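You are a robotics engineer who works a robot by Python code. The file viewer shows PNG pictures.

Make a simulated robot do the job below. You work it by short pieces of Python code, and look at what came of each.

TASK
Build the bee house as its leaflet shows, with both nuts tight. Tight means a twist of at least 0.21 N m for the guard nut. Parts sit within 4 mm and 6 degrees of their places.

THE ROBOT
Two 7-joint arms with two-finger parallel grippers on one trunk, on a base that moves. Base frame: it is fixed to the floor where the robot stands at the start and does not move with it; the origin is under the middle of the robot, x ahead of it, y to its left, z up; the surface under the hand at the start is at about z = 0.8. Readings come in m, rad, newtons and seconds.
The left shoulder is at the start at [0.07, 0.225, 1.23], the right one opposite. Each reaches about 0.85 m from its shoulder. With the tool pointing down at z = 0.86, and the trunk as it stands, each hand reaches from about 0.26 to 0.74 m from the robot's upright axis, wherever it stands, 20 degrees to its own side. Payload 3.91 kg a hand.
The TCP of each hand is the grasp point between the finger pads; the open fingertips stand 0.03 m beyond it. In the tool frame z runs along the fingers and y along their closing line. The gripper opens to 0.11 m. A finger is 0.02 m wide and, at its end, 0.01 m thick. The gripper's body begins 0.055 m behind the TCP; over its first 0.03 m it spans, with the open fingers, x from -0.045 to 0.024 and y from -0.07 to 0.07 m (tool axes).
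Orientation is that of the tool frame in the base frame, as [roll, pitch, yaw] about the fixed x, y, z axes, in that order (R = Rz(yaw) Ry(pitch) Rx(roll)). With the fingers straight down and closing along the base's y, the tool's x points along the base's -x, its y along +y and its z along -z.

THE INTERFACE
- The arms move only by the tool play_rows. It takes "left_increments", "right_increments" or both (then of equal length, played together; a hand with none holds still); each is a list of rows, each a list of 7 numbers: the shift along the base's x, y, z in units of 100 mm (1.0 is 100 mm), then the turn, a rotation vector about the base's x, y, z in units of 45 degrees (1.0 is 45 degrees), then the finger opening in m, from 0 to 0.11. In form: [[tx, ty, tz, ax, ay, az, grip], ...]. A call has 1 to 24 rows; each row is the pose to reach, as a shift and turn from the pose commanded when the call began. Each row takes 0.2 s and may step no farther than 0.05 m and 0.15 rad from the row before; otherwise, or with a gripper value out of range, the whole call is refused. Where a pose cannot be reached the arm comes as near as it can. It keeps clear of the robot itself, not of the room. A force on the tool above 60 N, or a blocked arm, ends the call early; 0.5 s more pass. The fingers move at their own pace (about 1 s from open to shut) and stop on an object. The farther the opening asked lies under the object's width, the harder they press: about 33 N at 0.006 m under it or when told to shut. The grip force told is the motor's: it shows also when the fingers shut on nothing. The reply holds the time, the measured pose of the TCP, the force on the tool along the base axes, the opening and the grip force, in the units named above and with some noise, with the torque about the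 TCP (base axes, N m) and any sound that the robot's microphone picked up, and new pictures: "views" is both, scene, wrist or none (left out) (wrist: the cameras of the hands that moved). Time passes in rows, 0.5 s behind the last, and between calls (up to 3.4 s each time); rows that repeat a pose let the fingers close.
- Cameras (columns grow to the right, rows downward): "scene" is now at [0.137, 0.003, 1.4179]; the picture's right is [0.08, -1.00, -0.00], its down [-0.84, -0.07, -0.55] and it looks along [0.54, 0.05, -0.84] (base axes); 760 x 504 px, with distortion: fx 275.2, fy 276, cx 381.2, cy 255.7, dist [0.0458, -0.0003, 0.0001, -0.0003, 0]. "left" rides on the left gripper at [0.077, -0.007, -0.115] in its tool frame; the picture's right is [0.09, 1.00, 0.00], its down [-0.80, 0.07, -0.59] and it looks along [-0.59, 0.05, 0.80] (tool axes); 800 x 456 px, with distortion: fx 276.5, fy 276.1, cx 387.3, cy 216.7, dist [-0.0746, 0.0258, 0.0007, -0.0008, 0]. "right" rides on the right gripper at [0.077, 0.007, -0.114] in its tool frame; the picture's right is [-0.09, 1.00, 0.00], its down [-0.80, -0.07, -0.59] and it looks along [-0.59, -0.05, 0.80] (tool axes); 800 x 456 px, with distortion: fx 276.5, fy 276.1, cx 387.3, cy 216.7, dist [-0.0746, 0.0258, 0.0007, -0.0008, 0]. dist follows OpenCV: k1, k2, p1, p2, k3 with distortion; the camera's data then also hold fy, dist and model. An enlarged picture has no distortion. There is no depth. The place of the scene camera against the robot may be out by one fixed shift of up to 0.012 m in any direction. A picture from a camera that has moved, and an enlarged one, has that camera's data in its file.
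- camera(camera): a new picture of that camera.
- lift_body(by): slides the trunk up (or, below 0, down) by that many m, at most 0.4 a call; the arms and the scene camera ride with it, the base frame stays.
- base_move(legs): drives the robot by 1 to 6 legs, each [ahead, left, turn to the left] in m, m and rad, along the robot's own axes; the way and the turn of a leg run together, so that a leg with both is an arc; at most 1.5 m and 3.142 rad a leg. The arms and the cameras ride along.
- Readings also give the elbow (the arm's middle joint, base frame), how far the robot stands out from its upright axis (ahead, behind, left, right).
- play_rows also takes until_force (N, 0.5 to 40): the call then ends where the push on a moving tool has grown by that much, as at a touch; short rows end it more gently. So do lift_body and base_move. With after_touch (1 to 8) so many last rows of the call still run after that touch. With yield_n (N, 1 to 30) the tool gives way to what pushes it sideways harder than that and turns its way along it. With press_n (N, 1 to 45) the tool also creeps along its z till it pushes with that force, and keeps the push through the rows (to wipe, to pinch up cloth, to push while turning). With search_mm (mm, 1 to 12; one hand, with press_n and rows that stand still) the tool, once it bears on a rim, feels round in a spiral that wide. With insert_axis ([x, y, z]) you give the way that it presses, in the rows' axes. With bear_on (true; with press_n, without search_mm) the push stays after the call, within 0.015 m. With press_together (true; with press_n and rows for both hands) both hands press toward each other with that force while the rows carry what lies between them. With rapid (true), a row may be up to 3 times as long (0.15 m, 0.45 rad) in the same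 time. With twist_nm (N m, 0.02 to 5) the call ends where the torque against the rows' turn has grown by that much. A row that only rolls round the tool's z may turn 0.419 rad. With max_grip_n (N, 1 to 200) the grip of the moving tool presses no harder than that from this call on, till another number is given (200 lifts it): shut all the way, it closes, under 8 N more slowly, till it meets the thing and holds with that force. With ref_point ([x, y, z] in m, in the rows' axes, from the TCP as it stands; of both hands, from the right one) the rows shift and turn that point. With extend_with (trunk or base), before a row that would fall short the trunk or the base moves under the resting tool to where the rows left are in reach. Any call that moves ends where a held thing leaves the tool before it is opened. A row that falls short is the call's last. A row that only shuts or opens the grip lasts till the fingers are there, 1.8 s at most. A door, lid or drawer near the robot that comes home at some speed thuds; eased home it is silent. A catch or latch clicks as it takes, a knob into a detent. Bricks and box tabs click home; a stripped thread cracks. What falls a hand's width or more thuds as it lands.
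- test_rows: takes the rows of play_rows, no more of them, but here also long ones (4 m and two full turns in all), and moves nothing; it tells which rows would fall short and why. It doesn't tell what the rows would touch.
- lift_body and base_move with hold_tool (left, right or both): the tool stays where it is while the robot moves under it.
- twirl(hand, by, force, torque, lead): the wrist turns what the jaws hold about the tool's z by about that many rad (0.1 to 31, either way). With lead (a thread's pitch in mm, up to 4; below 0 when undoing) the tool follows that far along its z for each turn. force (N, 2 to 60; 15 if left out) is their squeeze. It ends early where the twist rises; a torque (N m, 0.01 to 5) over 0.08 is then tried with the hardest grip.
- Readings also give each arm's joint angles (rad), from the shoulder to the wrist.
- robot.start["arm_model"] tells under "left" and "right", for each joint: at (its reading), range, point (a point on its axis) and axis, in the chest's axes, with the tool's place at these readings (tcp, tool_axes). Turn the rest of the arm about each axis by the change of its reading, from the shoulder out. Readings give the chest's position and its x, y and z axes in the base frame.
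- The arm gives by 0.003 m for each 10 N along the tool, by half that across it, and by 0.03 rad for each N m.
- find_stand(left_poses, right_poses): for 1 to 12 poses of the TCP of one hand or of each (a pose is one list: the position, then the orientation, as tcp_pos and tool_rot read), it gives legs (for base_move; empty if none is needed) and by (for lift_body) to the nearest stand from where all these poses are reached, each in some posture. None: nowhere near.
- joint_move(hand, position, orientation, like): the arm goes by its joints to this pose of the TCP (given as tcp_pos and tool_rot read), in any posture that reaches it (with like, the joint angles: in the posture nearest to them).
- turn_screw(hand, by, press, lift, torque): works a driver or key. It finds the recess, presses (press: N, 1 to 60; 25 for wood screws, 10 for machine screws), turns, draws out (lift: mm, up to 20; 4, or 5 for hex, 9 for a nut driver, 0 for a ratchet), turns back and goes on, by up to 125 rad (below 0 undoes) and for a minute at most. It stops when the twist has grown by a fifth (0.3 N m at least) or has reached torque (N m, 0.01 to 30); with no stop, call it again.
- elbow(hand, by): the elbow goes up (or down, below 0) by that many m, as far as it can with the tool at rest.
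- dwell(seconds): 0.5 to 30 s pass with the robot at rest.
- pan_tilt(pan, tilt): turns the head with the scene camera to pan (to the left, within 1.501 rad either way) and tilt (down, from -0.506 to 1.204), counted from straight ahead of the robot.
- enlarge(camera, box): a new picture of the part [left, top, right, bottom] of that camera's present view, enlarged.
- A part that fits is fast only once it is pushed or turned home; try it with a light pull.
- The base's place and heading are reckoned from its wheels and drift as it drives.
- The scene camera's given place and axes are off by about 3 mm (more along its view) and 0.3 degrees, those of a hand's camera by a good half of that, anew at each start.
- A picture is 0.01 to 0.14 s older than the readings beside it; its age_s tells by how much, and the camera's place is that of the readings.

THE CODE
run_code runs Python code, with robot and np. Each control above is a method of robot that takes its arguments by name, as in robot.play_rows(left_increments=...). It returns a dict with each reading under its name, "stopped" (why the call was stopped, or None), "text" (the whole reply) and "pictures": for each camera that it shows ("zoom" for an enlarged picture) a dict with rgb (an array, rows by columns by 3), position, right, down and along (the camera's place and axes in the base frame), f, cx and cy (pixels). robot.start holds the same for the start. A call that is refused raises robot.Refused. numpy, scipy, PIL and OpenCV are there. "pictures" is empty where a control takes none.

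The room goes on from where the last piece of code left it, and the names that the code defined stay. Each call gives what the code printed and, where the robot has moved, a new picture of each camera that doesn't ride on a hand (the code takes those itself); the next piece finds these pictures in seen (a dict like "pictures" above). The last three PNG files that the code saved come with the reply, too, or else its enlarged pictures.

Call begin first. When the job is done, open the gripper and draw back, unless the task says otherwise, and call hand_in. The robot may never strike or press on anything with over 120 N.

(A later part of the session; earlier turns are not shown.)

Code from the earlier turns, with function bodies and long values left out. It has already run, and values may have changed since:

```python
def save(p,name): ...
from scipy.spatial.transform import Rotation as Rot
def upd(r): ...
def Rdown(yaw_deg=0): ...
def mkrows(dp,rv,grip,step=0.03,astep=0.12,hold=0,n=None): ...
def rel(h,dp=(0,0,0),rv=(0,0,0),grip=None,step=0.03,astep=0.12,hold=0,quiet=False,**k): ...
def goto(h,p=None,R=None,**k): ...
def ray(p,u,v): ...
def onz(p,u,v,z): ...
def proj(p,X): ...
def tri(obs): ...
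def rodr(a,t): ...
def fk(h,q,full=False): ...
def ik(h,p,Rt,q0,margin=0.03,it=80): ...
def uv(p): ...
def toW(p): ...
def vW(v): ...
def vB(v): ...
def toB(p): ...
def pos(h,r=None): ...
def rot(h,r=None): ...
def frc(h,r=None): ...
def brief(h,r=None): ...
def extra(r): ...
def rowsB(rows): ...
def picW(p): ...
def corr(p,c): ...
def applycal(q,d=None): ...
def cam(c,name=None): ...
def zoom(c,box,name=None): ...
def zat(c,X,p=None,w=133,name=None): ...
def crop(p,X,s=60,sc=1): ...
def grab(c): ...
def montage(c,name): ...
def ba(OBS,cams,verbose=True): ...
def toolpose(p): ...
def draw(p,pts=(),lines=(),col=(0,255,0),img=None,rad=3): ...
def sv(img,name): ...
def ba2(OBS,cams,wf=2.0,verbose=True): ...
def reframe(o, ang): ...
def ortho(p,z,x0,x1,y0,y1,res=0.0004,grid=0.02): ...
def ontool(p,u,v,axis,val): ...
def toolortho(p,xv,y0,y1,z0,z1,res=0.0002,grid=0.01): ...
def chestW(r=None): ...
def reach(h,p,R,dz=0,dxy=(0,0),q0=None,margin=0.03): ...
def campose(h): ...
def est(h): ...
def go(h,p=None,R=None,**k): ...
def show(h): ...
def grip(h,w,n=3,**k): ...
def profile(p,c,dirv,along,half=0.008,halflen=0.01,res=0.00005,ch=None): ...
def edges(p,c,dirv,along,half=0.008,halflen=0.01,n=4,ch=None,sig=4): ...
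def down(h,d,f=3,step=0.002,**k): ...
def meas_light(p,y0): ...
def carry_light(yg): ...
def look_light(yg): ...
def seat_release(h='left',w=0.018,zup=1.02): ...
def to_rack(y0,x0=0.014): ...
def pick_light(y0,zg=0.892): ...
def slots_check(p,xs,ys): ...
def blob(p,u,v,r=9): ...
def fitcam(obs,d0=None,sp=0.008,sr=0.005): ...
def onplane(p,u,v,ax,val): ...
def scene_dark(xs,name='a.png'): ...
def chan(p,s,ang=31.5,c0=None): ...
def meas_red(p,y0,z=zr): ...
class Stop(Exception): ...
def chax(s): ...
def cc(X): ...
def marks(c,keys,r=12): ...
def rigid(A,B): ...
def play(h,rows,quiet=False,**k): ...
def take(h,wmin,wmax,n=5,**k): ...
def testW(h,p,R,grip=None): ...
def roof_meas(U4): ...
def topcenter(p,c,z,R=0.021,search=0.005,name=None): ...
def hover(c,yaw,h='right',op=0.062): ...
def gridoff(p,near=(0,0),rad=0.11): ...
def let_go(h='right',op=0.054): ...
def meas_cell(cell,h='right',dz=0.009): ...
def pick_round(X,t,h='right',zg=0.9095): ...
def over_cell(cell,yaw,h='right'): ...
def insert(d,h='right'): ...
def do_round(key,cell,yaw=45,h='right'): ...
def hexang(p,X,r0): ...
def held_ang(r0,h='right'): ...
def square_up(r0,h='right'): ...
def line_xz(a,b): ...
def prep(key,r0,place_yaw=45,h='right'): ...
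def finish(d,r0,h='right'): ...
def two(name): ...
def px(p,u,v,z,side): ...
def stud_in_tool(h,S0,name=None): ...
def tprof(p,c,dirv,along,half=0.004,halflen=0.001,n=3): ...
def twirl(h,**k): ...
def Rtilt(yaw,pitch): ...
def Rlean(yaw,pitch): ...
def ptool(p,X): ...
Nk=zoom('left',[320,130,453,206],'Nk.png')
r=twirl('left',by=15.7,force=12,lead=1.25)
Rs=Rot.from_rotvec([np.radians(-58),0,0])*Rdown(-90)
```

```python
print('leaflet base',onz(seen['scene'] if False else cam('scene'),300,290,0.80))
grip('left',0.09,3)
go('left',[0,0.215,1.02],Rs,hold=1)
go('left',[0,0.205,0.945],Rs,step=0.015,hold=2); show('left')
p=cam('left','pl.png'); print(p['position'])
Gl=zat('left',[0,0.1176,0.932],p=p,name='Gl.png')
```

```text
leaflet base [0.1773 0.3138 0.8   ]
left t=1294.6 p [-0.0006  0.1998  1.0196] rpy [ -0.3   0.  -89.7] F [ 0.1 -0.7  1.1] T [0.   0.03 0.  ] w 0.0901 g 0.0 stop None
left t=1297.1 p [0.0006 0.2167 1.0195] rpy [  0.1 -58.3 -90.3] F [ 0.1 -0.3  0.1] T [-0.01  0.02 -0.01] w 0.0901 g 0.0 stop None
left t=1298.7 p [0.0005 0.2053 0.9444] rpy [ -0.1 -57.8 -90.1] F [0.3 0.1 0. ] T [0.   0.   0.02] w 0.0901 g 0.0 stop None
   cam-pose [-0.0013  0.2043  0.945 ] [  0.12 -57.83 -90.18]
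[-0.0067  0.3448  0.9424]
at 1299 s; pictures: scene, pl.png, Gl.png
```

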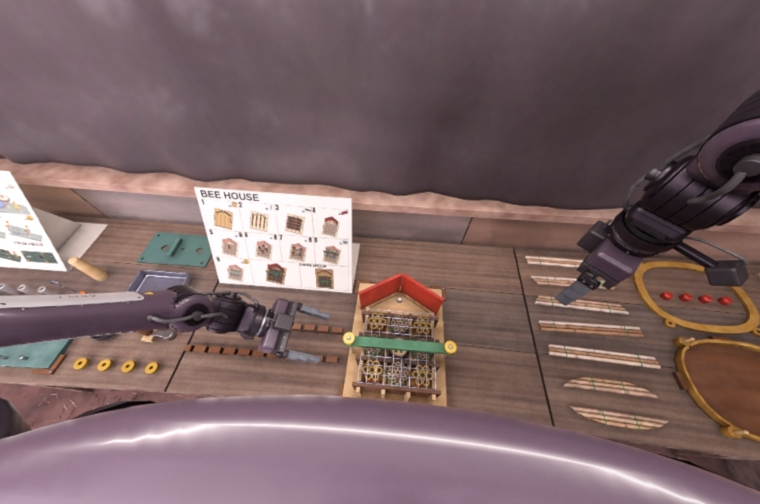

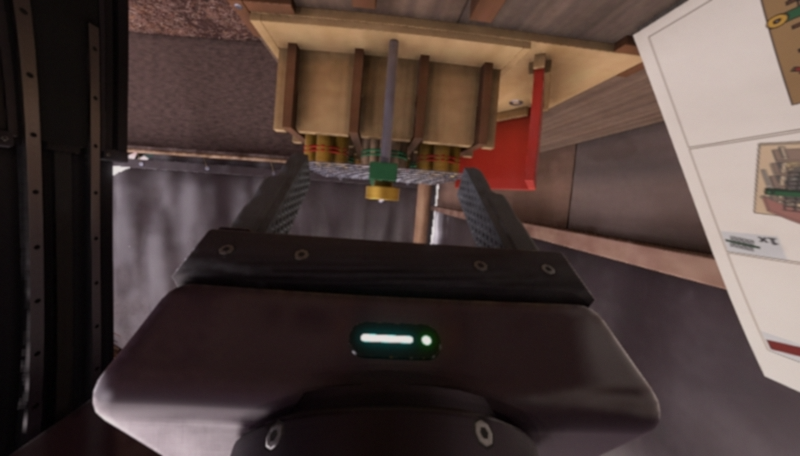

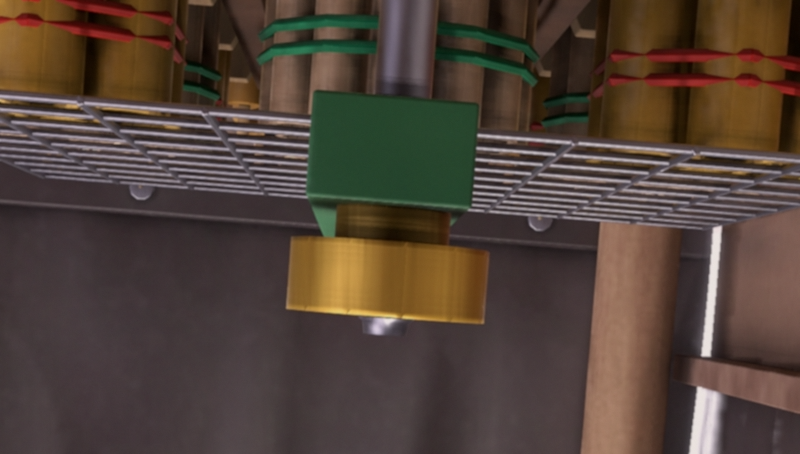

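```python
rel('left',[0,0.02,0.09])
go('left',[0.0,0.28,1.08],Rdown(-90))
print(testW('right',[0.0,-0.1176,1.03],Rdown(170)))
grip('right',0.05,3)
go('right',[0.0,-0.1176,1.03],Rdown(170),astep=0.14,hold=2); show('right')
Ra=zoom('right',[320,90,453,166],'Ra.png')
```

```text
left t=1300.0 p [-0.0012  0.225   1.0354] rpy [ -0.  -57.7 -90.1] F [0.2 0.7 0.1] T [-0.    0.02  0.01] w 0.0901 g 0.1 stop None
left t=1302.4 p [0.0015 0.2797 1.0807] rpy [ -0.5   0.1 -89.7] F [ 0.9 -0.5 -0.1] T [ 0.   -0.01  0.01] w 0.0901 g 0.1 stop None
every row is in reach
None
right t=1303.7 p [ 0.0819 -0.3018  1.1706] rpy [-0.2 -0.3 49.9] F [ 0.5 -0.1 -1. ] T [-0.   -0.02 -0.03] w 0.0501 g 0.1 stop None
right t=1307.4 p [-0.0007 -0.1178  1.0297] rpy [  0.   -0.2 170. ] F [-0.3  0.7  0.6] T [-0.02  0.   -0.01] w 0.0501 g 0.1 stop None
   cam-pose [-0.003  -0.1184  1.0315] [  0.05  -0.21 169.98]
at 1307 s; pictures: scene, Ra.png
```

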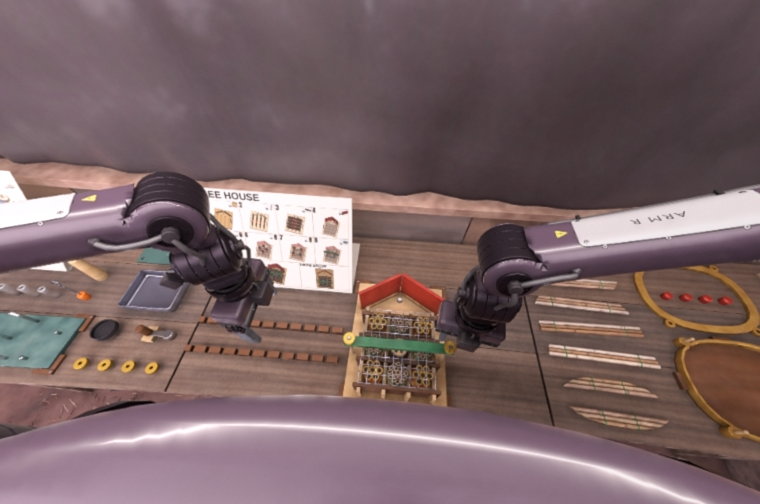

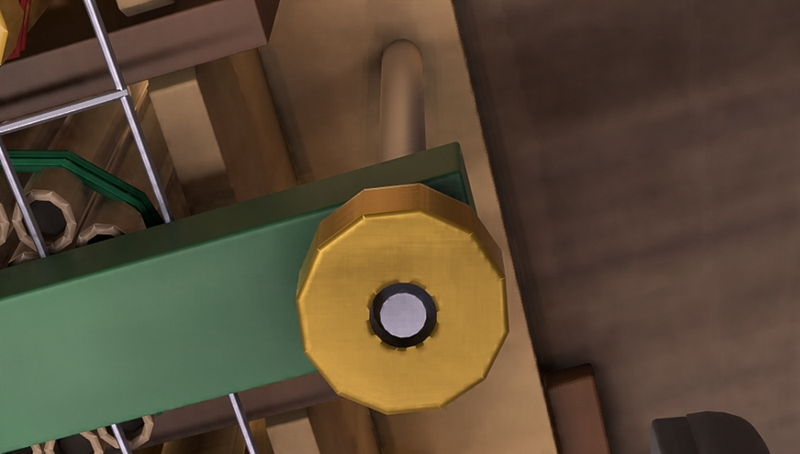

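```python
print(onz(Ra,403,315,0.9463))
go('right',[0.0,-0.1176,0.99],Rdown(170),step=0.015,hold=1)
goto('right',[0.001,-0.118,0.965],Rdown(170),step=0.006,hold=2); show('right')
Rb=zoom('right',[320,130,453,206],'Rb.png')
```

```text
[-0.0019 -0.119   0.9463]
right t=1308.3 p [ 0.0032 -0.1184  0.9883] rpy [  0.1  -0.3 169.9] F [-0.3  0.2  0.1] T [-0.03 -0.02  0.  ] w 0.0501 g 0.1 stop None
right t=1309.6 p [-0.0004 -0.1166  0.9648] rpy [  0.    0.1 169.9] F [0.2 0.1 0.1] T [0.02 0.   0.02] w 0.0501 g 0.1 stop None
   cam-pose [-0.0038 -0.1172  0.9661] [  0.1    0.23 169.95]
at 1310 s; pictures: scene, Rb.png
```

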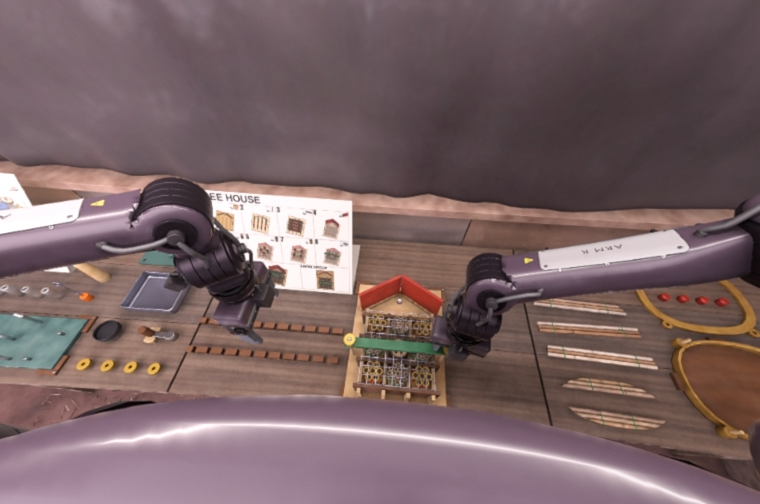

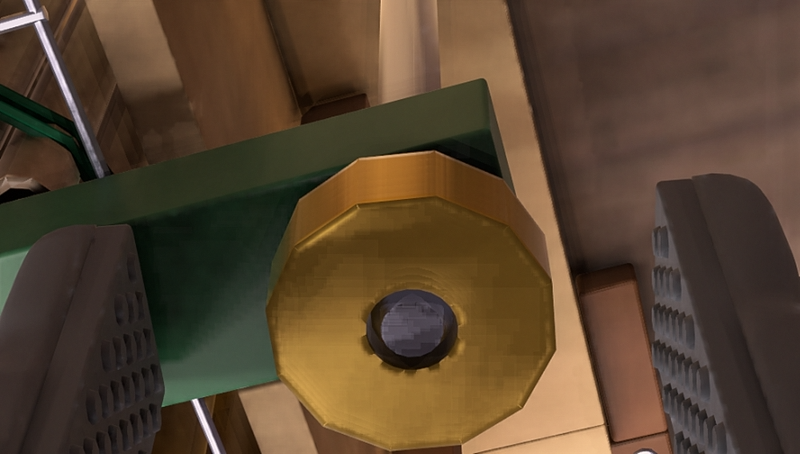

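```python
t,R=toolpose(Rb); st=ontool(Rb,412,329,2,t[2]-0.9463); print(st)
d=R.apply([st[0],st[1],0]); d[2]=0; print(d)
rel('right',d,hold=2); show('right')
grip('right',0.036,3)
Rb=zoom('right',[320,130,453,206],'Rb.png')
```

```text
[0.0015 0.0012 0.0198]
[ 0.0012 -0.0015  0.    ]
right t=1310.3 p [ 0.0009 -0.1187  0.9661] rpy [  0.    0.1 169.9] F [0.3 0.4 0.1] T [0.01 0.01 0.04] w 0.0501 g 0.1 stop None
   cam-pose [-0.0016 -0.1179  0.9663] [ -0.04   0.27 170.03]
right t=1311.5 p [ 0.0008 -0.1192  0.9657] rpy [ -0.1   0.7 169.8] F [ 0.5 -0.4  0.9] T [-0.03  0.02  0.  ] w 0.0361 g 0.1 stop None
at 1312 s; pictures: scene, Rb.png
```

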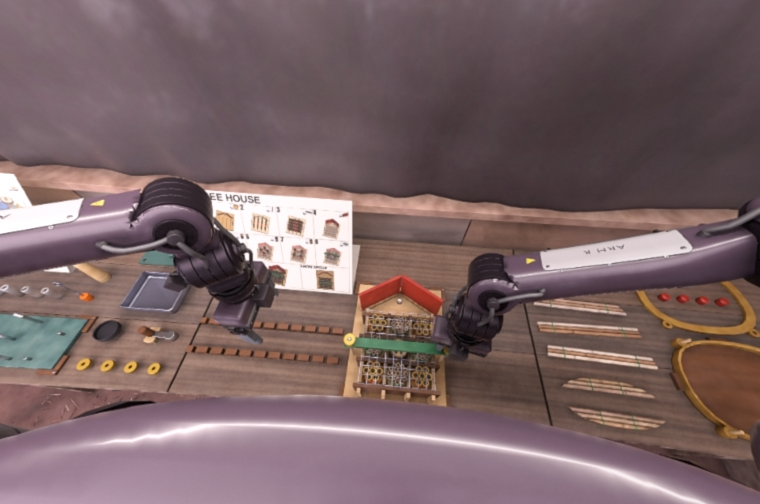

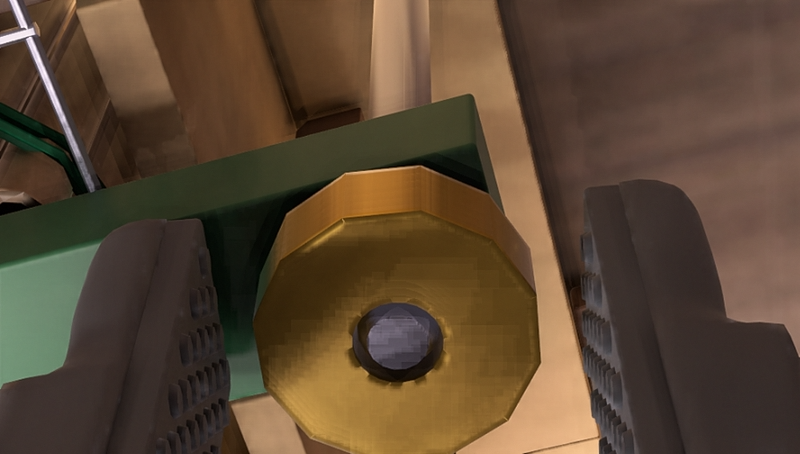

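```python
r=twirl('right',by=15.7,force=12,lead=1.25,torque=0.3)
print(r['text'][-200:])
Rc=zoom('right',[320,130,453,206],'Rc.png')
```

```text
right t=1375.5 p [ 0.0017 -0.1194  0.9656] rpy [ -0.4  -0.1 114.4] F [ 0.  -0.9  0.4] T [-0.01 -0.01  0.03] w 0.0433 g 0.1 stop it turns too hard, or the strokes slip, at about 0.27 N m
  >> fingers rolled: 6.283 | strokes: 9 | stopped: it turns too hard, or the strokes slip, at about 0.27 N m
   cam-pose [-0.0012 -0.1172  0.9665] [ -0.3   -0.19 114.38]
-0.2407, -0.0032], [0.2407, 0.9706, -0.0006], [0.0032, -0.0002, 1.0]]
head pan, tilt: [0.086, 0.988]
fingers rolled: 6.283
strokes: 9
stopped: it turns too hard, or the strokes slip, at about 0.27 N m
at 1376 s; pictures: scene, Rc.png
```

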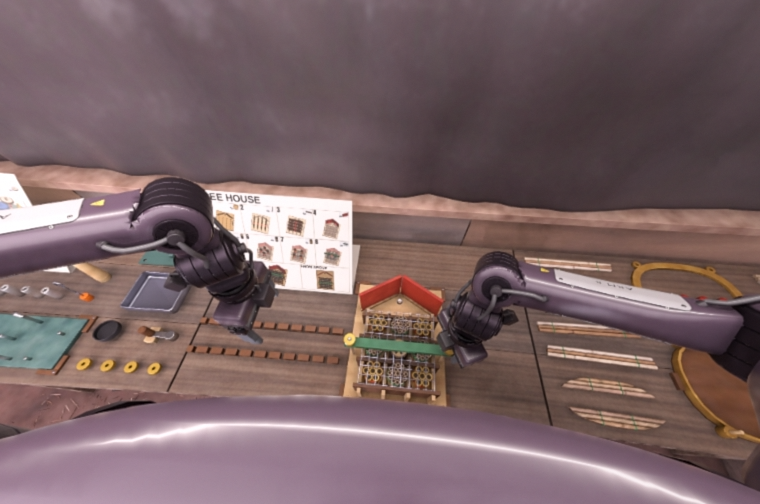

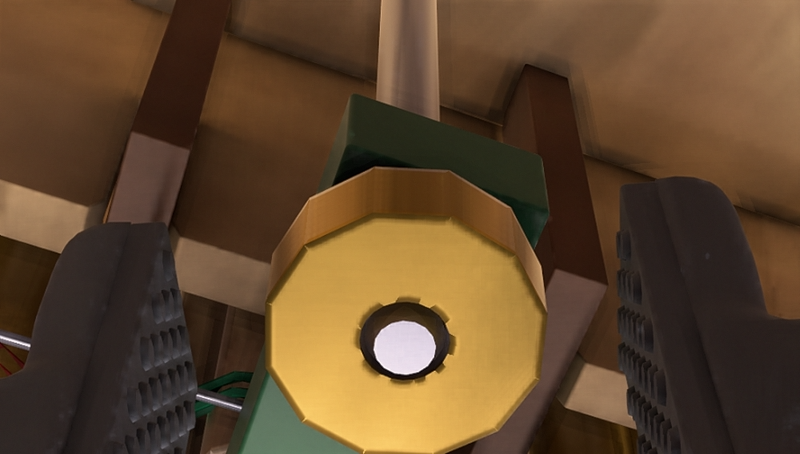

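```python
def nutang(p,pts,ztop):
    t,R=toolpose(p); P=np.array([ontool(p,u,v,2,t[2]-ztop)[:2] for u,v in pts])
    A=np.c_[2*P,np.ones(len(P))]; s=np.linalg.lstsq(A,(P**2).sum(1),rcond=None)[0]; c=s[:2]; rr=np.sqrt(s[2]+c@c)
    a=np.degrees(np.arctan2(P[:,1]-c[1],P[:,0]-c[0])); print('c',c.round(4),'r',rr.round(4),'ang',a.round(1),'mod30',(a%30).round(1)); return c,a
nutang(Rc,[(372,215),(445,216),(510,253),(547,315),(539,380),(493,433),(306,421),(270,367),(267,303),(304,245)],0.945)
```

```text
c [-0.0008  0.0005] r 0.0137 ang [  -8.1   20.4   51.1   83.2  113.7  145.5 -127.5  -97.3  -67.5  -37.7] mod30 [21.9 20.4 21.1 23.2 23.7 25.5 22.5 22.7 22.5 22.3]
at 1376 s; pictures: none, as the robot has not moved
```

```python
t,R=toolpose(Rc); d=R.apply([-0.0008,0.0005,0]); d[2]=-0.001
rel('right',d,[0,0,np.radians(-7.3)],hold=2)
def meanT(h,n=3):
    T=[];F=[]
    for i in range(n):
        r=upd(robot.dwell(seconds=0.5)); T.append(r[h+'_ft_torque']); F.append(r[h+'_ft_force'])
    return np.mean(F,0),np.mean(T,0)
print([k for k in r.keys()])
```

```text
right t=1376.4 p [ 0.0004 -0.1174  0.9635] rpy [ -0.4  -0.2 107.2] F [-0.2 -0.6 -0.1] T [0.02 0.03 0.  ] w 0.0433 g 0.0 stop None
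['stopped', 'text', 't', 'left_tcp_pos', 'left_tool_rot', 'left_contact_force', 'left_mean force', 'left_ft_torque', 'left_grip_width', 'left_grasp_force', 'left_joint angles', 'left_elbow', 'right_tcp_pos', 'right_tool_rot', 'right_contact_force', 'right_mean force', 'right_ft_torque', 'right_grip_width', 'right_grasp_force', 'right_joint angles', 'right_elbow', 'trunk travel left (down, up)', 'robot x, y, heading', 'stands out', 'chest position', 'chest axes', 'head pan, tilt', 'fingers rolled', 'strokes', 'pictures']
at 1376 s; pictures: scene
```

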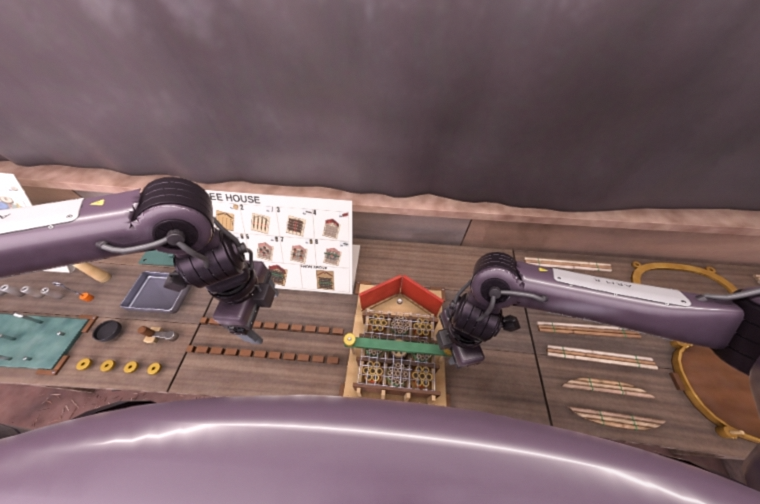

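```python
def meanT(h,n=3):
    T=[];F=[]
    for i in range(n):
        r=upd(robot.dwell(seconds=0.5)); T.append(r[h+'_ft_torque']); F.append(r[h+'_contact_force'])
    return np.mean(F,0),np.mean(T,0)
F0,T0=meanT('right',4); print('open',F0.round(1),T0.round(3))
grip('right',0.031,3)
grip('right',0.0,6,max_grip_n=200)
F,T=meanT('right',4); print('shut',F.round(1),T.round(3))
Rd=zoom('right',[320,130,453,206],'Rd.png')
```

```text
open [-0.2 -0.2 -0.2] [-0.005 -0.012  0.002]
right t=1379.7 p [ 0.0006 -0.1175  0.9636] rpy [ -0.1  -0.1 106.7] F [-0.8  0.1 -1.6] T [ 0.    0.02 -0.01] w 0.0311 g 0.1 stop None
right t=1381.5 p [ 0.0007 -0.1179  0.9631] rpy [ -0.8   0.1 106.8] F [ 1.7 -1.6  0.3] T [-0.02 -0.01  0.01] w 0.026 g 33.0 stop None
shut [ 0.8 -1.4  0.4] [-0.048 -0.03   0.01 ]
at 1383 s; pictures: scene, Rd.png
```

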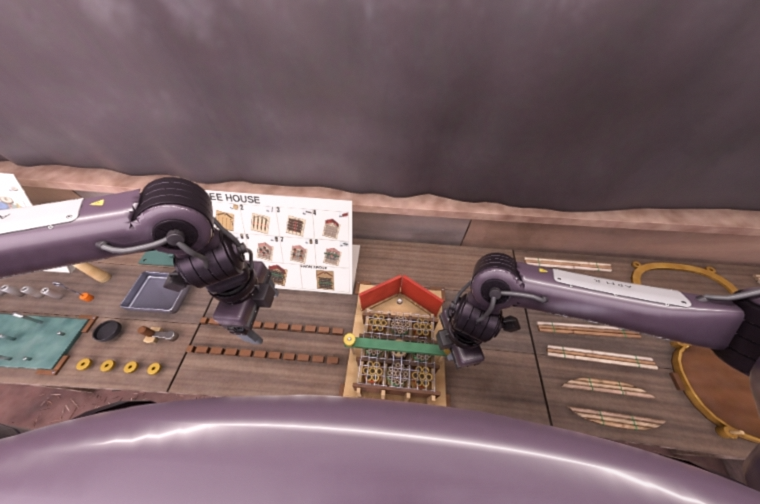

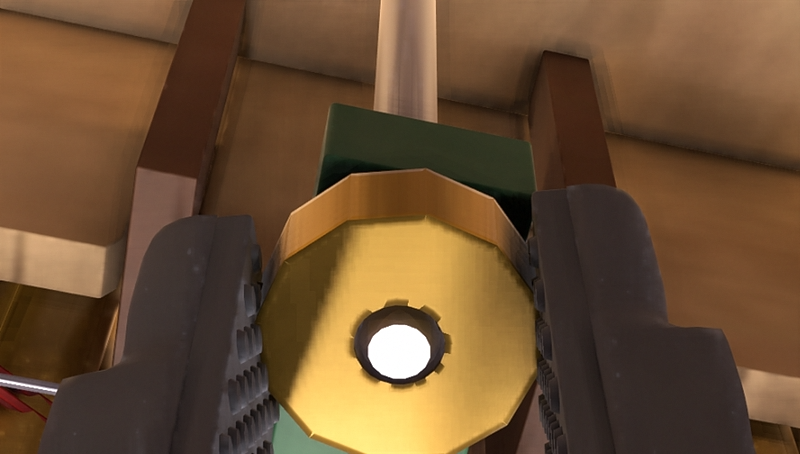

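```python
def creep(h,lim=0.30,n=14,da=1.5):
    for i in range(n):
        r=rel(h,[0,0,0],[0,0,np.radians(-da)],hold=1,quiet=True)
        F,T=meanT(h,2)
        print(i,'yaw',np.degrees(rot(h).as_euler('xyz')[2]).round(1),'F',F.round(1),'T',T.round(3),'w',r[h+'_grip_width'], [l for l in r['text'].split('\n') if 'sound' in l.lower()])
        if T[2]>lim: break
creep('right')
Re=zoom('right',[320,130,453,206],'Re.png')
```

```text
0 yaw -74.6 F [ 2.4 -1.8  0.2] T [ 0.    -0.03   0.095] w 0.026 []
1 yaw -75.9 F [-0.4 -1.4  0.2] T [-0.04 -0.03  0.07] w 0.026 []
2 yaw -77.3 F [-1.3 -1.2  0.3] T [-0.035 -0.025  0.075] w 0.026 []
3 yaw -78.8 F [ 2.1 -2.4 -0. ] T [ 0.005 -0.015  0.09 ] w 0.026 []
4 yaw -80.3 F [ 0.6 -1.4 -0.4] T [-0.02  -0.055  0.115] w 0.026 []
5 yaw -81.8 F [-1.4 -1.3 -0.5] T [ 0.    -0.04   0.095] w 0.026 []
6 yaw -83.5 F [-1.  -1.8 -0.1] T [-0.01  -0.045  0.07 ] w 0.026 []
7 yaw -84.8 F [ 0.1 -1.3 -0.6] T [-0.025 -0.05   0.11 ] w 0.026 []
8 yaw -86.4 F [-0.8 -1.8 -0.6] T [-0.005 -0.01   0.105] w 0.026 []
9 yaw -87.7 F [-0.5 -1.  -0.4] T [-0.04 -0.03  0.08] w 0.026 []
10 yaw -89.3 F [ 1.5 -1.7 -0.2] T [-0.01  -0.025  0.095] w 0.026 []
11 yaw -90.8 F [-0.5 -1.8 -0.2] T [-0.01  -0.045  0.125] w 0.026 []
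12 yaw -92.3 F [-0.2 -1.2  0.2] T [-0.025 -0.035  0.08 ] w 0.026 []
13 yaw -94.0 F [-0.3  2.3 -0.1] T [ 0.025 -0.05   0.08 ] w 0.026 []
at 1405 s; pictures: scene, Re.png
```

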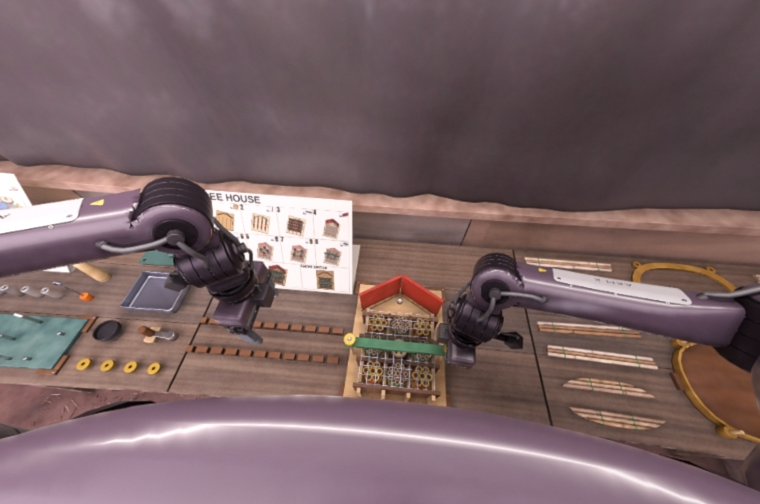

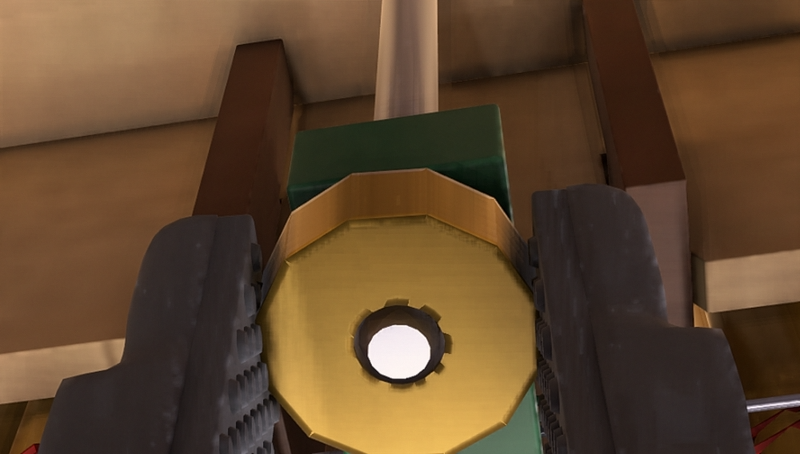

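```python
creep('right',n=12,da=5)
show('right')
Re=zoom('right',[320,130,453,206],'Re.png')
```

```text
0 yaw -99.1 F [-0.2  1.4  0. ] T [-0.01  -0.055  0.11 ] w 0.026 []
1 yaw -103.8 F [ 0.2  2.2 -0.1] T [ 0.02 -0.02  0.07] w 0.026 []
2 yaw -109.0 F [-0.8  1.9 -0.4] T [ 0.   -0.06  0.12] w 0.026 []
3 yaw -113.8 F [0.1 1.6 0. ] T [ 0.02  -0.055  0.1  ] w 0.026 []
4 yaw -119.0 F [-0.4  2.  -0.2] T [-0.005 -0.045  0.11 ] w 0.026 []
5 yaw -123.7 F [-0.7  2.8 -0.2] T [-0.005 -0.04   0.115] w 0.026 []
6 yaw -129.0 F [-0.1  1.8  0.6] T [-0.05  -0.045  0.115] w 0.026 []
7 yaw -133.6 F [0.4 1.1 0.4] T [ 0.005 -0.05   0.11 ] w 0.026 []
8 yaw -138.9 F [0.  2.8 0.1] T [ 0.01  -0.04   0.105] w 0.026 []
9 yaw -143.7 F [-0.8  1.6 -0.6] T [-0.005 -0.025  0.09 ] w 0.026 []
10 yaw -148.9 F [-0.4  2.5  0.2] T [0.   0.02 0.15] w 0.026 []
11 yaw -154.0 F [-0.2  2.   0.2] T [ 0.02 -0.02  0.12] w 0.026 []
   cam-pose [ 0.0005 -0.1184  0.9653] [-0.58  0.05 26.03]
at 1424 s; pictures: scene, Re.png
```

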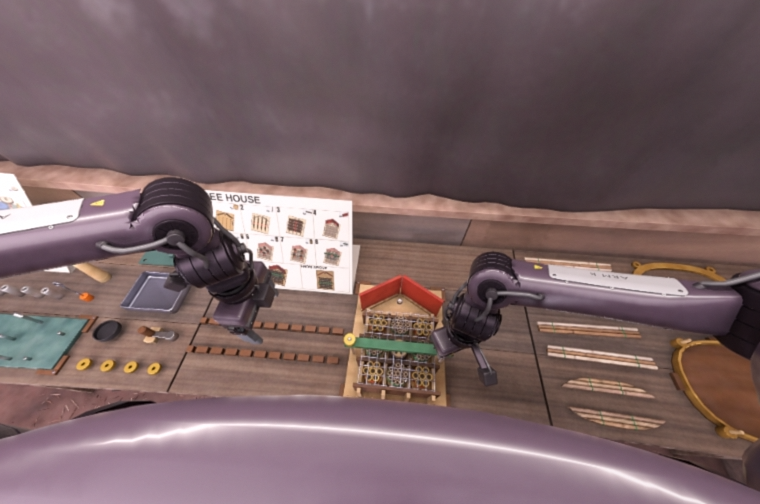

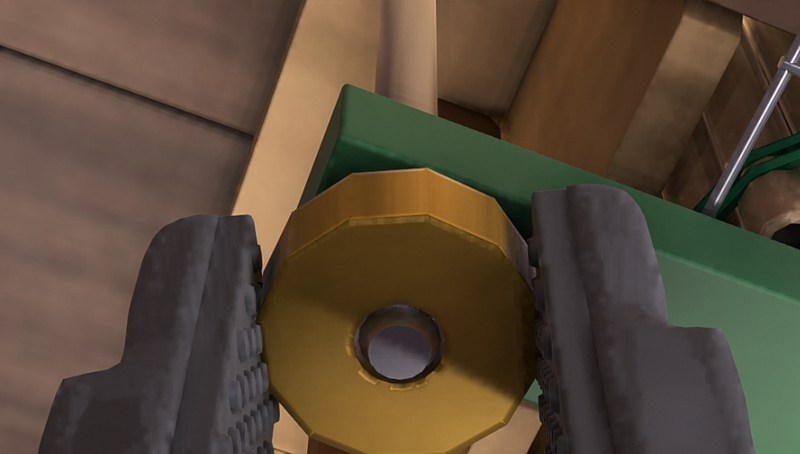

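```python
for k in range(3):
    F,T=meanT('right',4); print(F.round(1),T.round(3))
grip('right',0.044,4)
F,T=meanT('right',2); print('open',F.round(1),T.round(3))
rel('right',[0,0,0],[0,0,np.radians(120)],astep=0.3); rel('right',[0,0,0],[0,0,np.radians(90)],astep=0.3,hold=2); show('right')
Rf=zoom('right',[320,130,453,206],'Rf.png')
```

```text
[-0.4  1.8 -0.4] [ 0.065 -0.015  0.105]
[-0.2  2.3 -0.2] [0.03  0.002 0.088]
[-0.2  1.9 -0.1] [0.042 0.012 0.088]
right t=1431.0 p [ 0.0013 -0.1185  0.9643] rpy [-0.6  0.2 25.9] F [ 0.4  0.  -0.4] T [0.01 0.   0.01] w 0.0438 g 0.0 stop None
open [-0.   0.2  1. ] [ 0.01   0.02  -0.005]
right t=1433.9 p [ 0.0018 -0.1199  0.9641] rpy [ -0.4  -0.3 146.4] F [-0.1  0.4  0.1] T [ 0.03  0.02 -0.01] w 0.0438 g 0.1 stop None
right t=1435.5 p [ 0.001  -0.1189  0.9644] rpy [  -0.7   -0.3 -123.9] F [0.  0.6 0.1] T [0.01 0.01 0.03] w 0.0438 g 0.1 stop None
   cam-pose [-0.0013 -0.1208  0.9665] [  -0.64   -0.37 -123.81]
at 1436 s; pictures: scene, Rf.png
```

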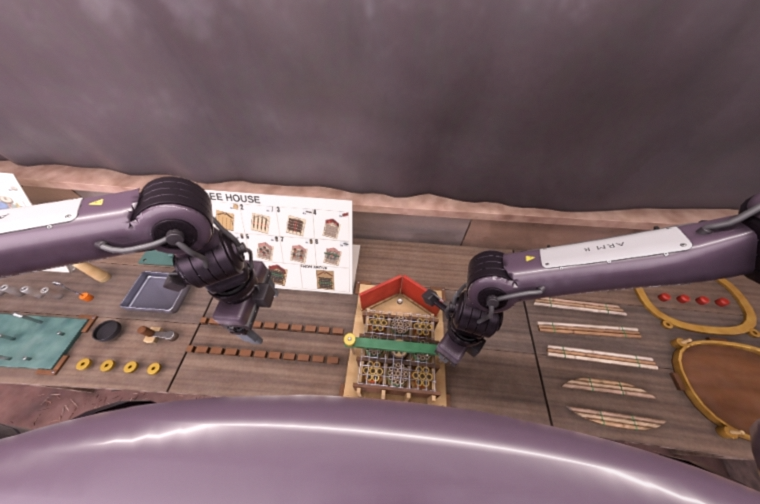

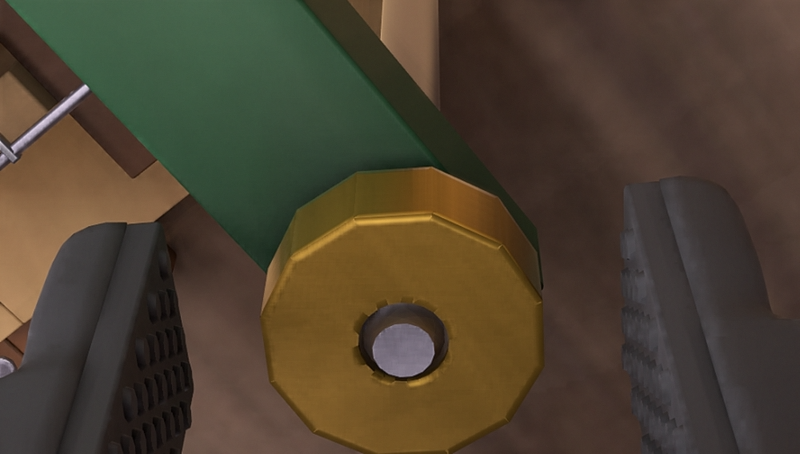

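```python
grip('right',0.031,3); grip('right',0.0,6)
def creep2(h,lim=0.30,n=14,da=10,per=2.5):
    for i in range(n):
        r=rel(h,[0,0,0],[0,0,np.radians(-da)],astep=np.radians(per),quiet=True,twist_nm=lim+0.03)
        T1=np.array(r[h+'_ft_torque'])
        F,T=meanT(h,2)
        print(i,'yaw',(np.degrees(rot(h).as_euler('xyz')[2])+180).round(1),'F',F.round(1),'T1',T1[2],'T',T.round(3),'w',r[h+'_grip_width'], [l for l in r['text'].split('\n') if 'sound' in l.lower()],r['stopped'])
        if T[2]>lim or r['stopped']: break
creep2('right',n=19)
show('right')
Rg=zoom('right',[320,130,453,206],'Rg.png')
```

```text
right t=1437.3 p [-0.0006 -0.1189  0.9644] rpy [  -0.7   -0.4 -123.9] F [-0.8  0.7 -0.5] T [ 0.01  0.   -0.01] w 0.0309 g 0.1 stop None
right t=1439.1 p [ 0.002  -0.119   0.9654] rpy [  -0.4   -0.1 -124. ] F [ 1.1 -0.7  0.5] T [ 0.03 -0.05 -0.01] w 0.027 g 32.9 stop None
0 yaw 225.9 F [ 2.7 -0.6  2. ] T1 0.13 T [ 0.015 -0.055  0.105] w 0.0265 [] None
1 yaw 215.9 F [-0.2 -0.7  1.8] T1 -0.06 T [-0.115 -0.085 -0.07 ] w 0.0259 [] None
2 yaw 206.3 F [-0.2  1.5  1.7] T1 0.32 T [ 0.   -0.04  0.13] w 0.0253 [] None
3 yaw 196.2 F [-0.9  1.2  0.2] T1 0.29 T [ 0.02  -0.04   0.115] w 0.0253 [] None
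4 yaw 186.3 F [-0.8 -1.6  0.2] T1 0.34 T [-0.005 -0.05   0.125] w 0.0253 [] None
5 yaw 176.4 F [-0.4 -1.8  1.6] T1 0.26 T [ 0.045 -0.03   0.12 ] w 0.0253 [] None
6 yaw 166.4 F [-0.8  0.9  1.2] T1 0.37 T [ 0.015 -0.03   0.135] w 0.0253 [] None
7 yaw 156.3 F [-0.1  2.1 -0.5] T1 0.39 T [ 0.06  -0.065  0.14 ] w 0.0253 [] None
8 yaw 146.1 F [0.2 1.8 0. ] T1 0.41 T [ 0.005 -0.035  0.155] w 0.0253 [] None
9 yaw 136.6 F [ 0.1  2.  -0.2] T1 0.36 T [-0.04 -0.02  0.37] w 0.0253 [] None
   cam-pose [-0.0024 -0.1166  0.9655] [ -0.37  -0.08 136.82]
at 1465 s; pictures: scene, Rg.png
```

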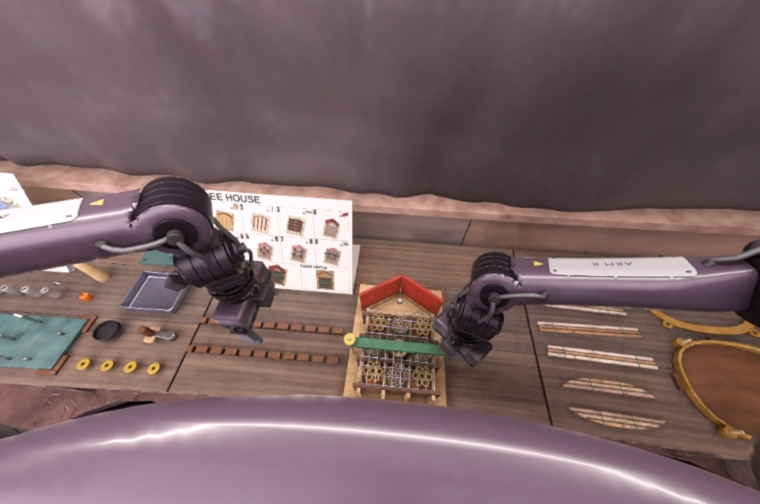

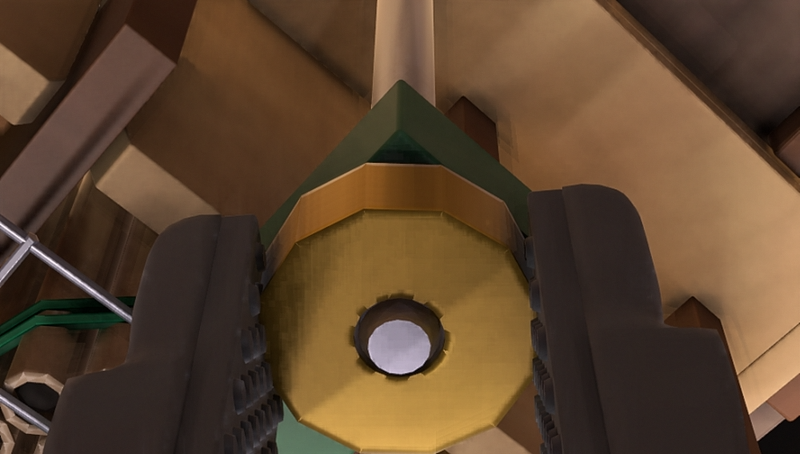

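```python
for k in range(8):
    r=upd(robot.dwell(seconds=0.5)); print(r['t'],r['right_ft_torque'],r['right_contact_force'],r['right_joint angles'])
print(r['text'])
```

```text
1465.4 [0.07, -0.05, 0.29] [-0.9, 1.1, -0.6] [1.281, 0.717, -1.958, 2.042, -1.126, -0.456, 0.452]
1465.9 [-0.01, -0.03, 0.32] [-0.1, 2.2, 0.7] [1.281, 0.717, -1.958, 2.042, -1.126, -0.456, 0.452]
1466.4 [0.01, -0.08, 0.29] [0.3, 0.8, -0.6] [1.281, 0.717, -1.958, 2.042, -1.126, -0.456, 0.452]
1466.9 [0.02, -0.08, 0.32] [-0.3, 1.6, -0.3] [1.281, 0.717, -1.958, 2.042, -1.126, -0.456, 0.452]
1467.4 [0.04, -0.03, 0.34] [0.4, 2.2, 0.8] [1.281, 0.717, -1.958, 2.042, -1.126, -0.454, 0.452]
1467.9 [0.07, -0.04, 0.31] [-0.4, 0.8, -0.1] [1.281, 0.717, -1.958, 2.042, -1.126, -0.454, 0.452]
1468.5 [0.01, -0.04, 0.31] [-0.8, 1.4, -1.1] [1.281, 0.717, -1.958, 2.042, -1.126, -0.454, 0.452]
1469.0 [0.04, -0.05, 0.3] [0.5, 2.0, -1.1] [1.281, 0.717, -1.958, 2.042, -1.126, -0.454, 0.452]
t: 1469.0
left_tcp_pos: [0.5975, 0.2633, 1.0788]
left_tool_rot: [-3.131, 0.001, 1.329]
left_contact_force: [-0.3, -0.4, -1.1]
left_mean force: [0.06, 0.67, 0.04]
left_ft_torque: [0.03, -0.01, -0.01]
left_grip_width: 0.0901
left_grasp_force: 0.1
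left_joint angles: [1.438, 1.264, -1.721, 2.313, -1.393, -0.209, 1.033]
left_elbow: [0.5209, 0.5309, 1.3972]
right_tcp_pos: [0.4986, -0.1232, 0.9642]
right_tool_rot: [-3.134, 0.001, -1.005]
right_contact_force: [0.5, 2.0, -1.1]
right_mean force: [-0.51, 1.48, -0.3]
right_ft_torque: [0.04, -0.05, 0.3]
right_grip_width: 0.0253
right_grasp_force: 33.0
right_joint angles: [1.281, 0.717, -1.958, 2.042, -1.126, -0.454, 0.452]
right_elbow: [0.4148, -0.3833, 1.3416]
trunk travel left (down, up): [-0.911, 0.029]
robot x, y, heading: [0.228, 0.0915, -0.25]
stands out: [0.405, 0.265, 0.574, 0.48]
chest position: [0.2312, 0.0879, 1.4159]
chest axes: [[0.9706, -0.2407, -0.0033], [0.2407, 0.9706, -0.0008], [0.0034, 0.0, 1.0]]
head pan, tilt: [0.086, 0.988]
at 1469 s; pictures: scene
```

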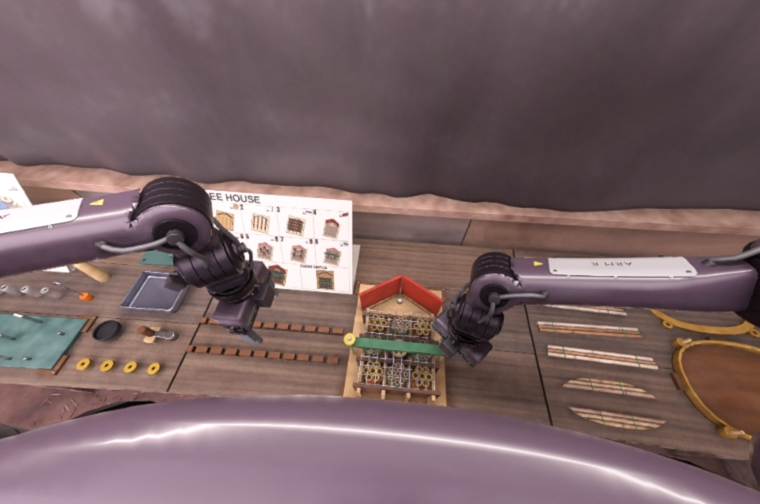

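```python
r=grip('right',0.05,4); extra(r)
Rh=zoom('right',[320,130,453,206],'Rh.png')
rel('right',[0,0,0.07]); 
go('right',[0.0,-0.26,1.08],Rdown(90)); show('right')
```

```text
right t=1470.5 p [ 0.0007 -0.1186  0.9647] rpy [ -0.3  -0.1 135.7] F [ 0.2  0.  -0.1] T [ 0.03  0.02 -0.02] w 0.0501 g 0.1 stop None
right t=1471.5 p [ 0.0003 -0.1197  1.0351] rpy [ -0.4  -0.2 135.6] F [0.1 0.7 0.4] T [-0.02  0.01 -0.01] w 0.0501 g 0.0 stop None
right t=1473.6 p [ 0.0011 -0.2617  1.0804] rpy [ 0.1 -0.2 90.1] F [-0.2  0.9  0.2] T [-0.02  0.04  0.01] w 0.0501 g 0.0 stop None
   cam-pose [-0.0007 -0.2581  1.0784] [ 0.18 -0.04 90.16]
at 1474 s; pictures: scene, Rh.png
```

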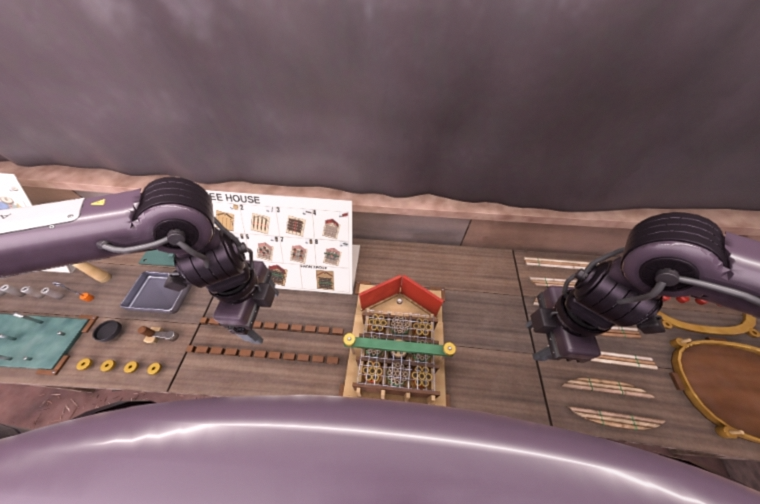

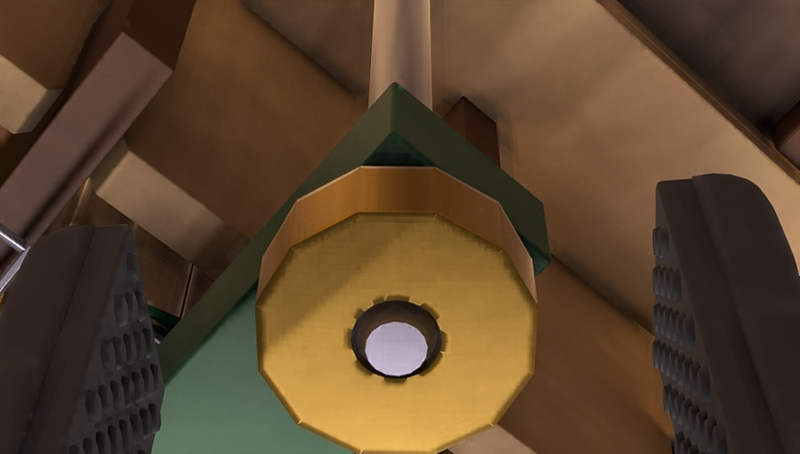

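```python
grip('left',0.05,3)
go('left',[0.0,0.117,1.03],Rdown(-70),hold=1)
go('left',[0.0,0.117,0.99],Rdown(-70),step=0.015,hold=1)
goto('left',[0.0008,0.1167,0.9645],Rdown(-70),step=0.006,hold=2); show('left')
Nm=zoom('left',[320,130,453,206],'Nm.png')
```

```text
left t=1475.0 p [0.0015 0.2803 1.0814] rpy [ -0.1   0.1 -89.7] F [-0.9 -1.2 -0.6] T [ 0.02 -0.03 -0.02] w 0.0505 g 0.1 stop None
left t=1476.9 p [0.0003 0.1164 1.0312] rpy [ -0.7  -0.2 -70.1] F [0.2 0.  0.6] T [-0.04 -0.01  0.02] w 0.0505 g 0.0 stop None
left t=1477.8 p [0.0021 0.1159 0.9876] rpy [ -0.3  -0.2 -69.7] F [-0.  -0.2  0. ] T [-0.01 -0.03 -0.01] w 0.0505 g 0.1 stop None
left t=1479.4 p [-0.0007  0.117   0.9662] rpy [  0.3   0.2 -70.2] F [-0.2  0.4 -0.3] T [0.01 0.02 0.01] w 0.0505 g 0.1 stop None
   cam-pose [-0.0014  0.1169  0.9653] [  0.67   0.3  -70.26]
at 1479 s; pictures: scene, Nm.png
```

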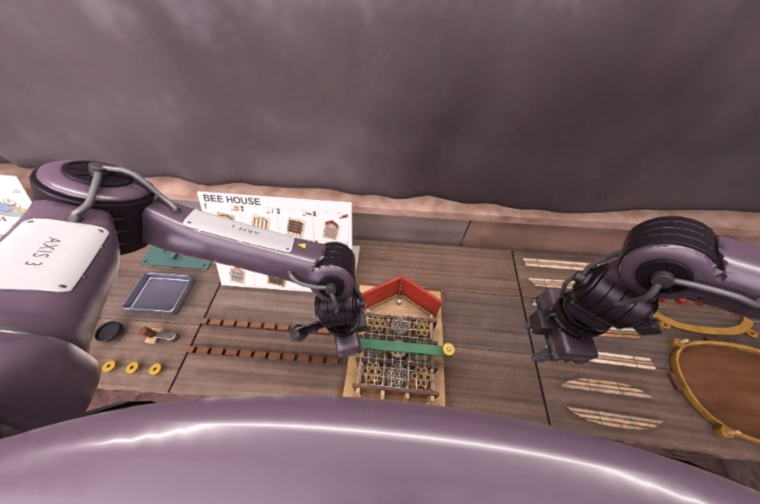

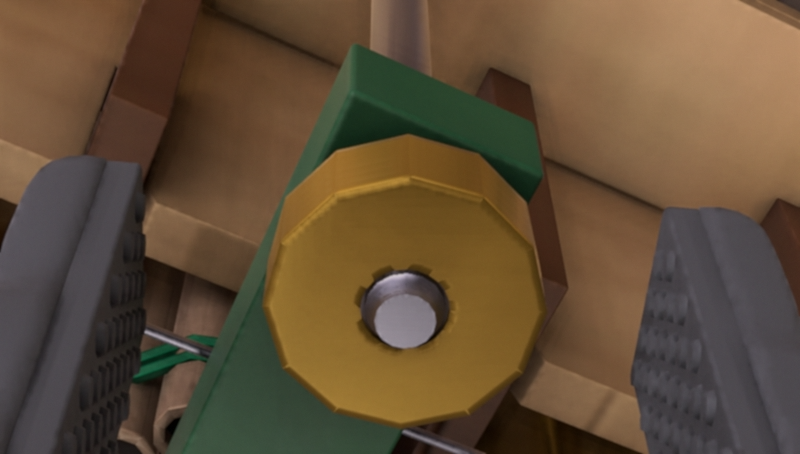

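```python
c,a=nutang(Nm,[(409,178),(485,199),(533,250),(543,314),(522,374),(468,413),(402,427),(336,410),(286,368),(266,307),(281,243),(334,196)],0.9443)
t,R=toolpose(Nm); d=R.apply([c[0],c[1]+0.0003,0]); d[2]=-0.001; print(d)
rel('left',d,hold=2)
F0,T0=meanT('left',3); print('open',F0.round(1),T0.round(3))
grip('left',0.031,3)
grip('left',0.0,6,max_grip_n=200)
F,T=meanT('left',3); print('shut',F.round(1),T.round(3))
Nn=zoom('left',[320,130,453,206],'Nn.png')
```

```text
c [0.0008 0.0008] r 0.0135 ang [  -3.6   27.6   57.4   87.4  117.3  147.1  176.4 -153.9 -124.5  -94.3  -64.2  -34.3] mod30 [26.4 27.6 27.4 27.4 27.3 27.1 26.4 26.1 25.5 25.7 25.8 25.7]
[ 0.0008  0.0011 -0.001 ]
left t=1480.1 p [-0.      0.1184  0.9647] rpy [  0.3   0.2 -70.2] F [-0.4 -0.6 -0.6] T [-0.   -0.03  0.  ] w 0.0505 g 0.1 stop None
open [-0.5  0.   0.1] [ 0.013  0.01  -0.007]
left t=1482.8 p [-0.0002  0.1183  0.9643] rpy [  0.3   0.4 -70.2] F [ 0.7  0.3 -0.2] T [ 0.02 -0.01 -0.01] w 0.0314 g 0.0 stop None
left t=1484.6 p [-0.0001  0.1183  0.9648] rpy [  0.4   0.4 -70.5] F [ 0.3  0.8 -0.5] T [ 0.09 -0.02 -0.07] w 0.0255 g 32.9 stop None
shut [-0.2 -0.6 -0.5] [ 0.077 -0.133 -0.237]
at 1486 s; pictures: scene, Nn.png
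```

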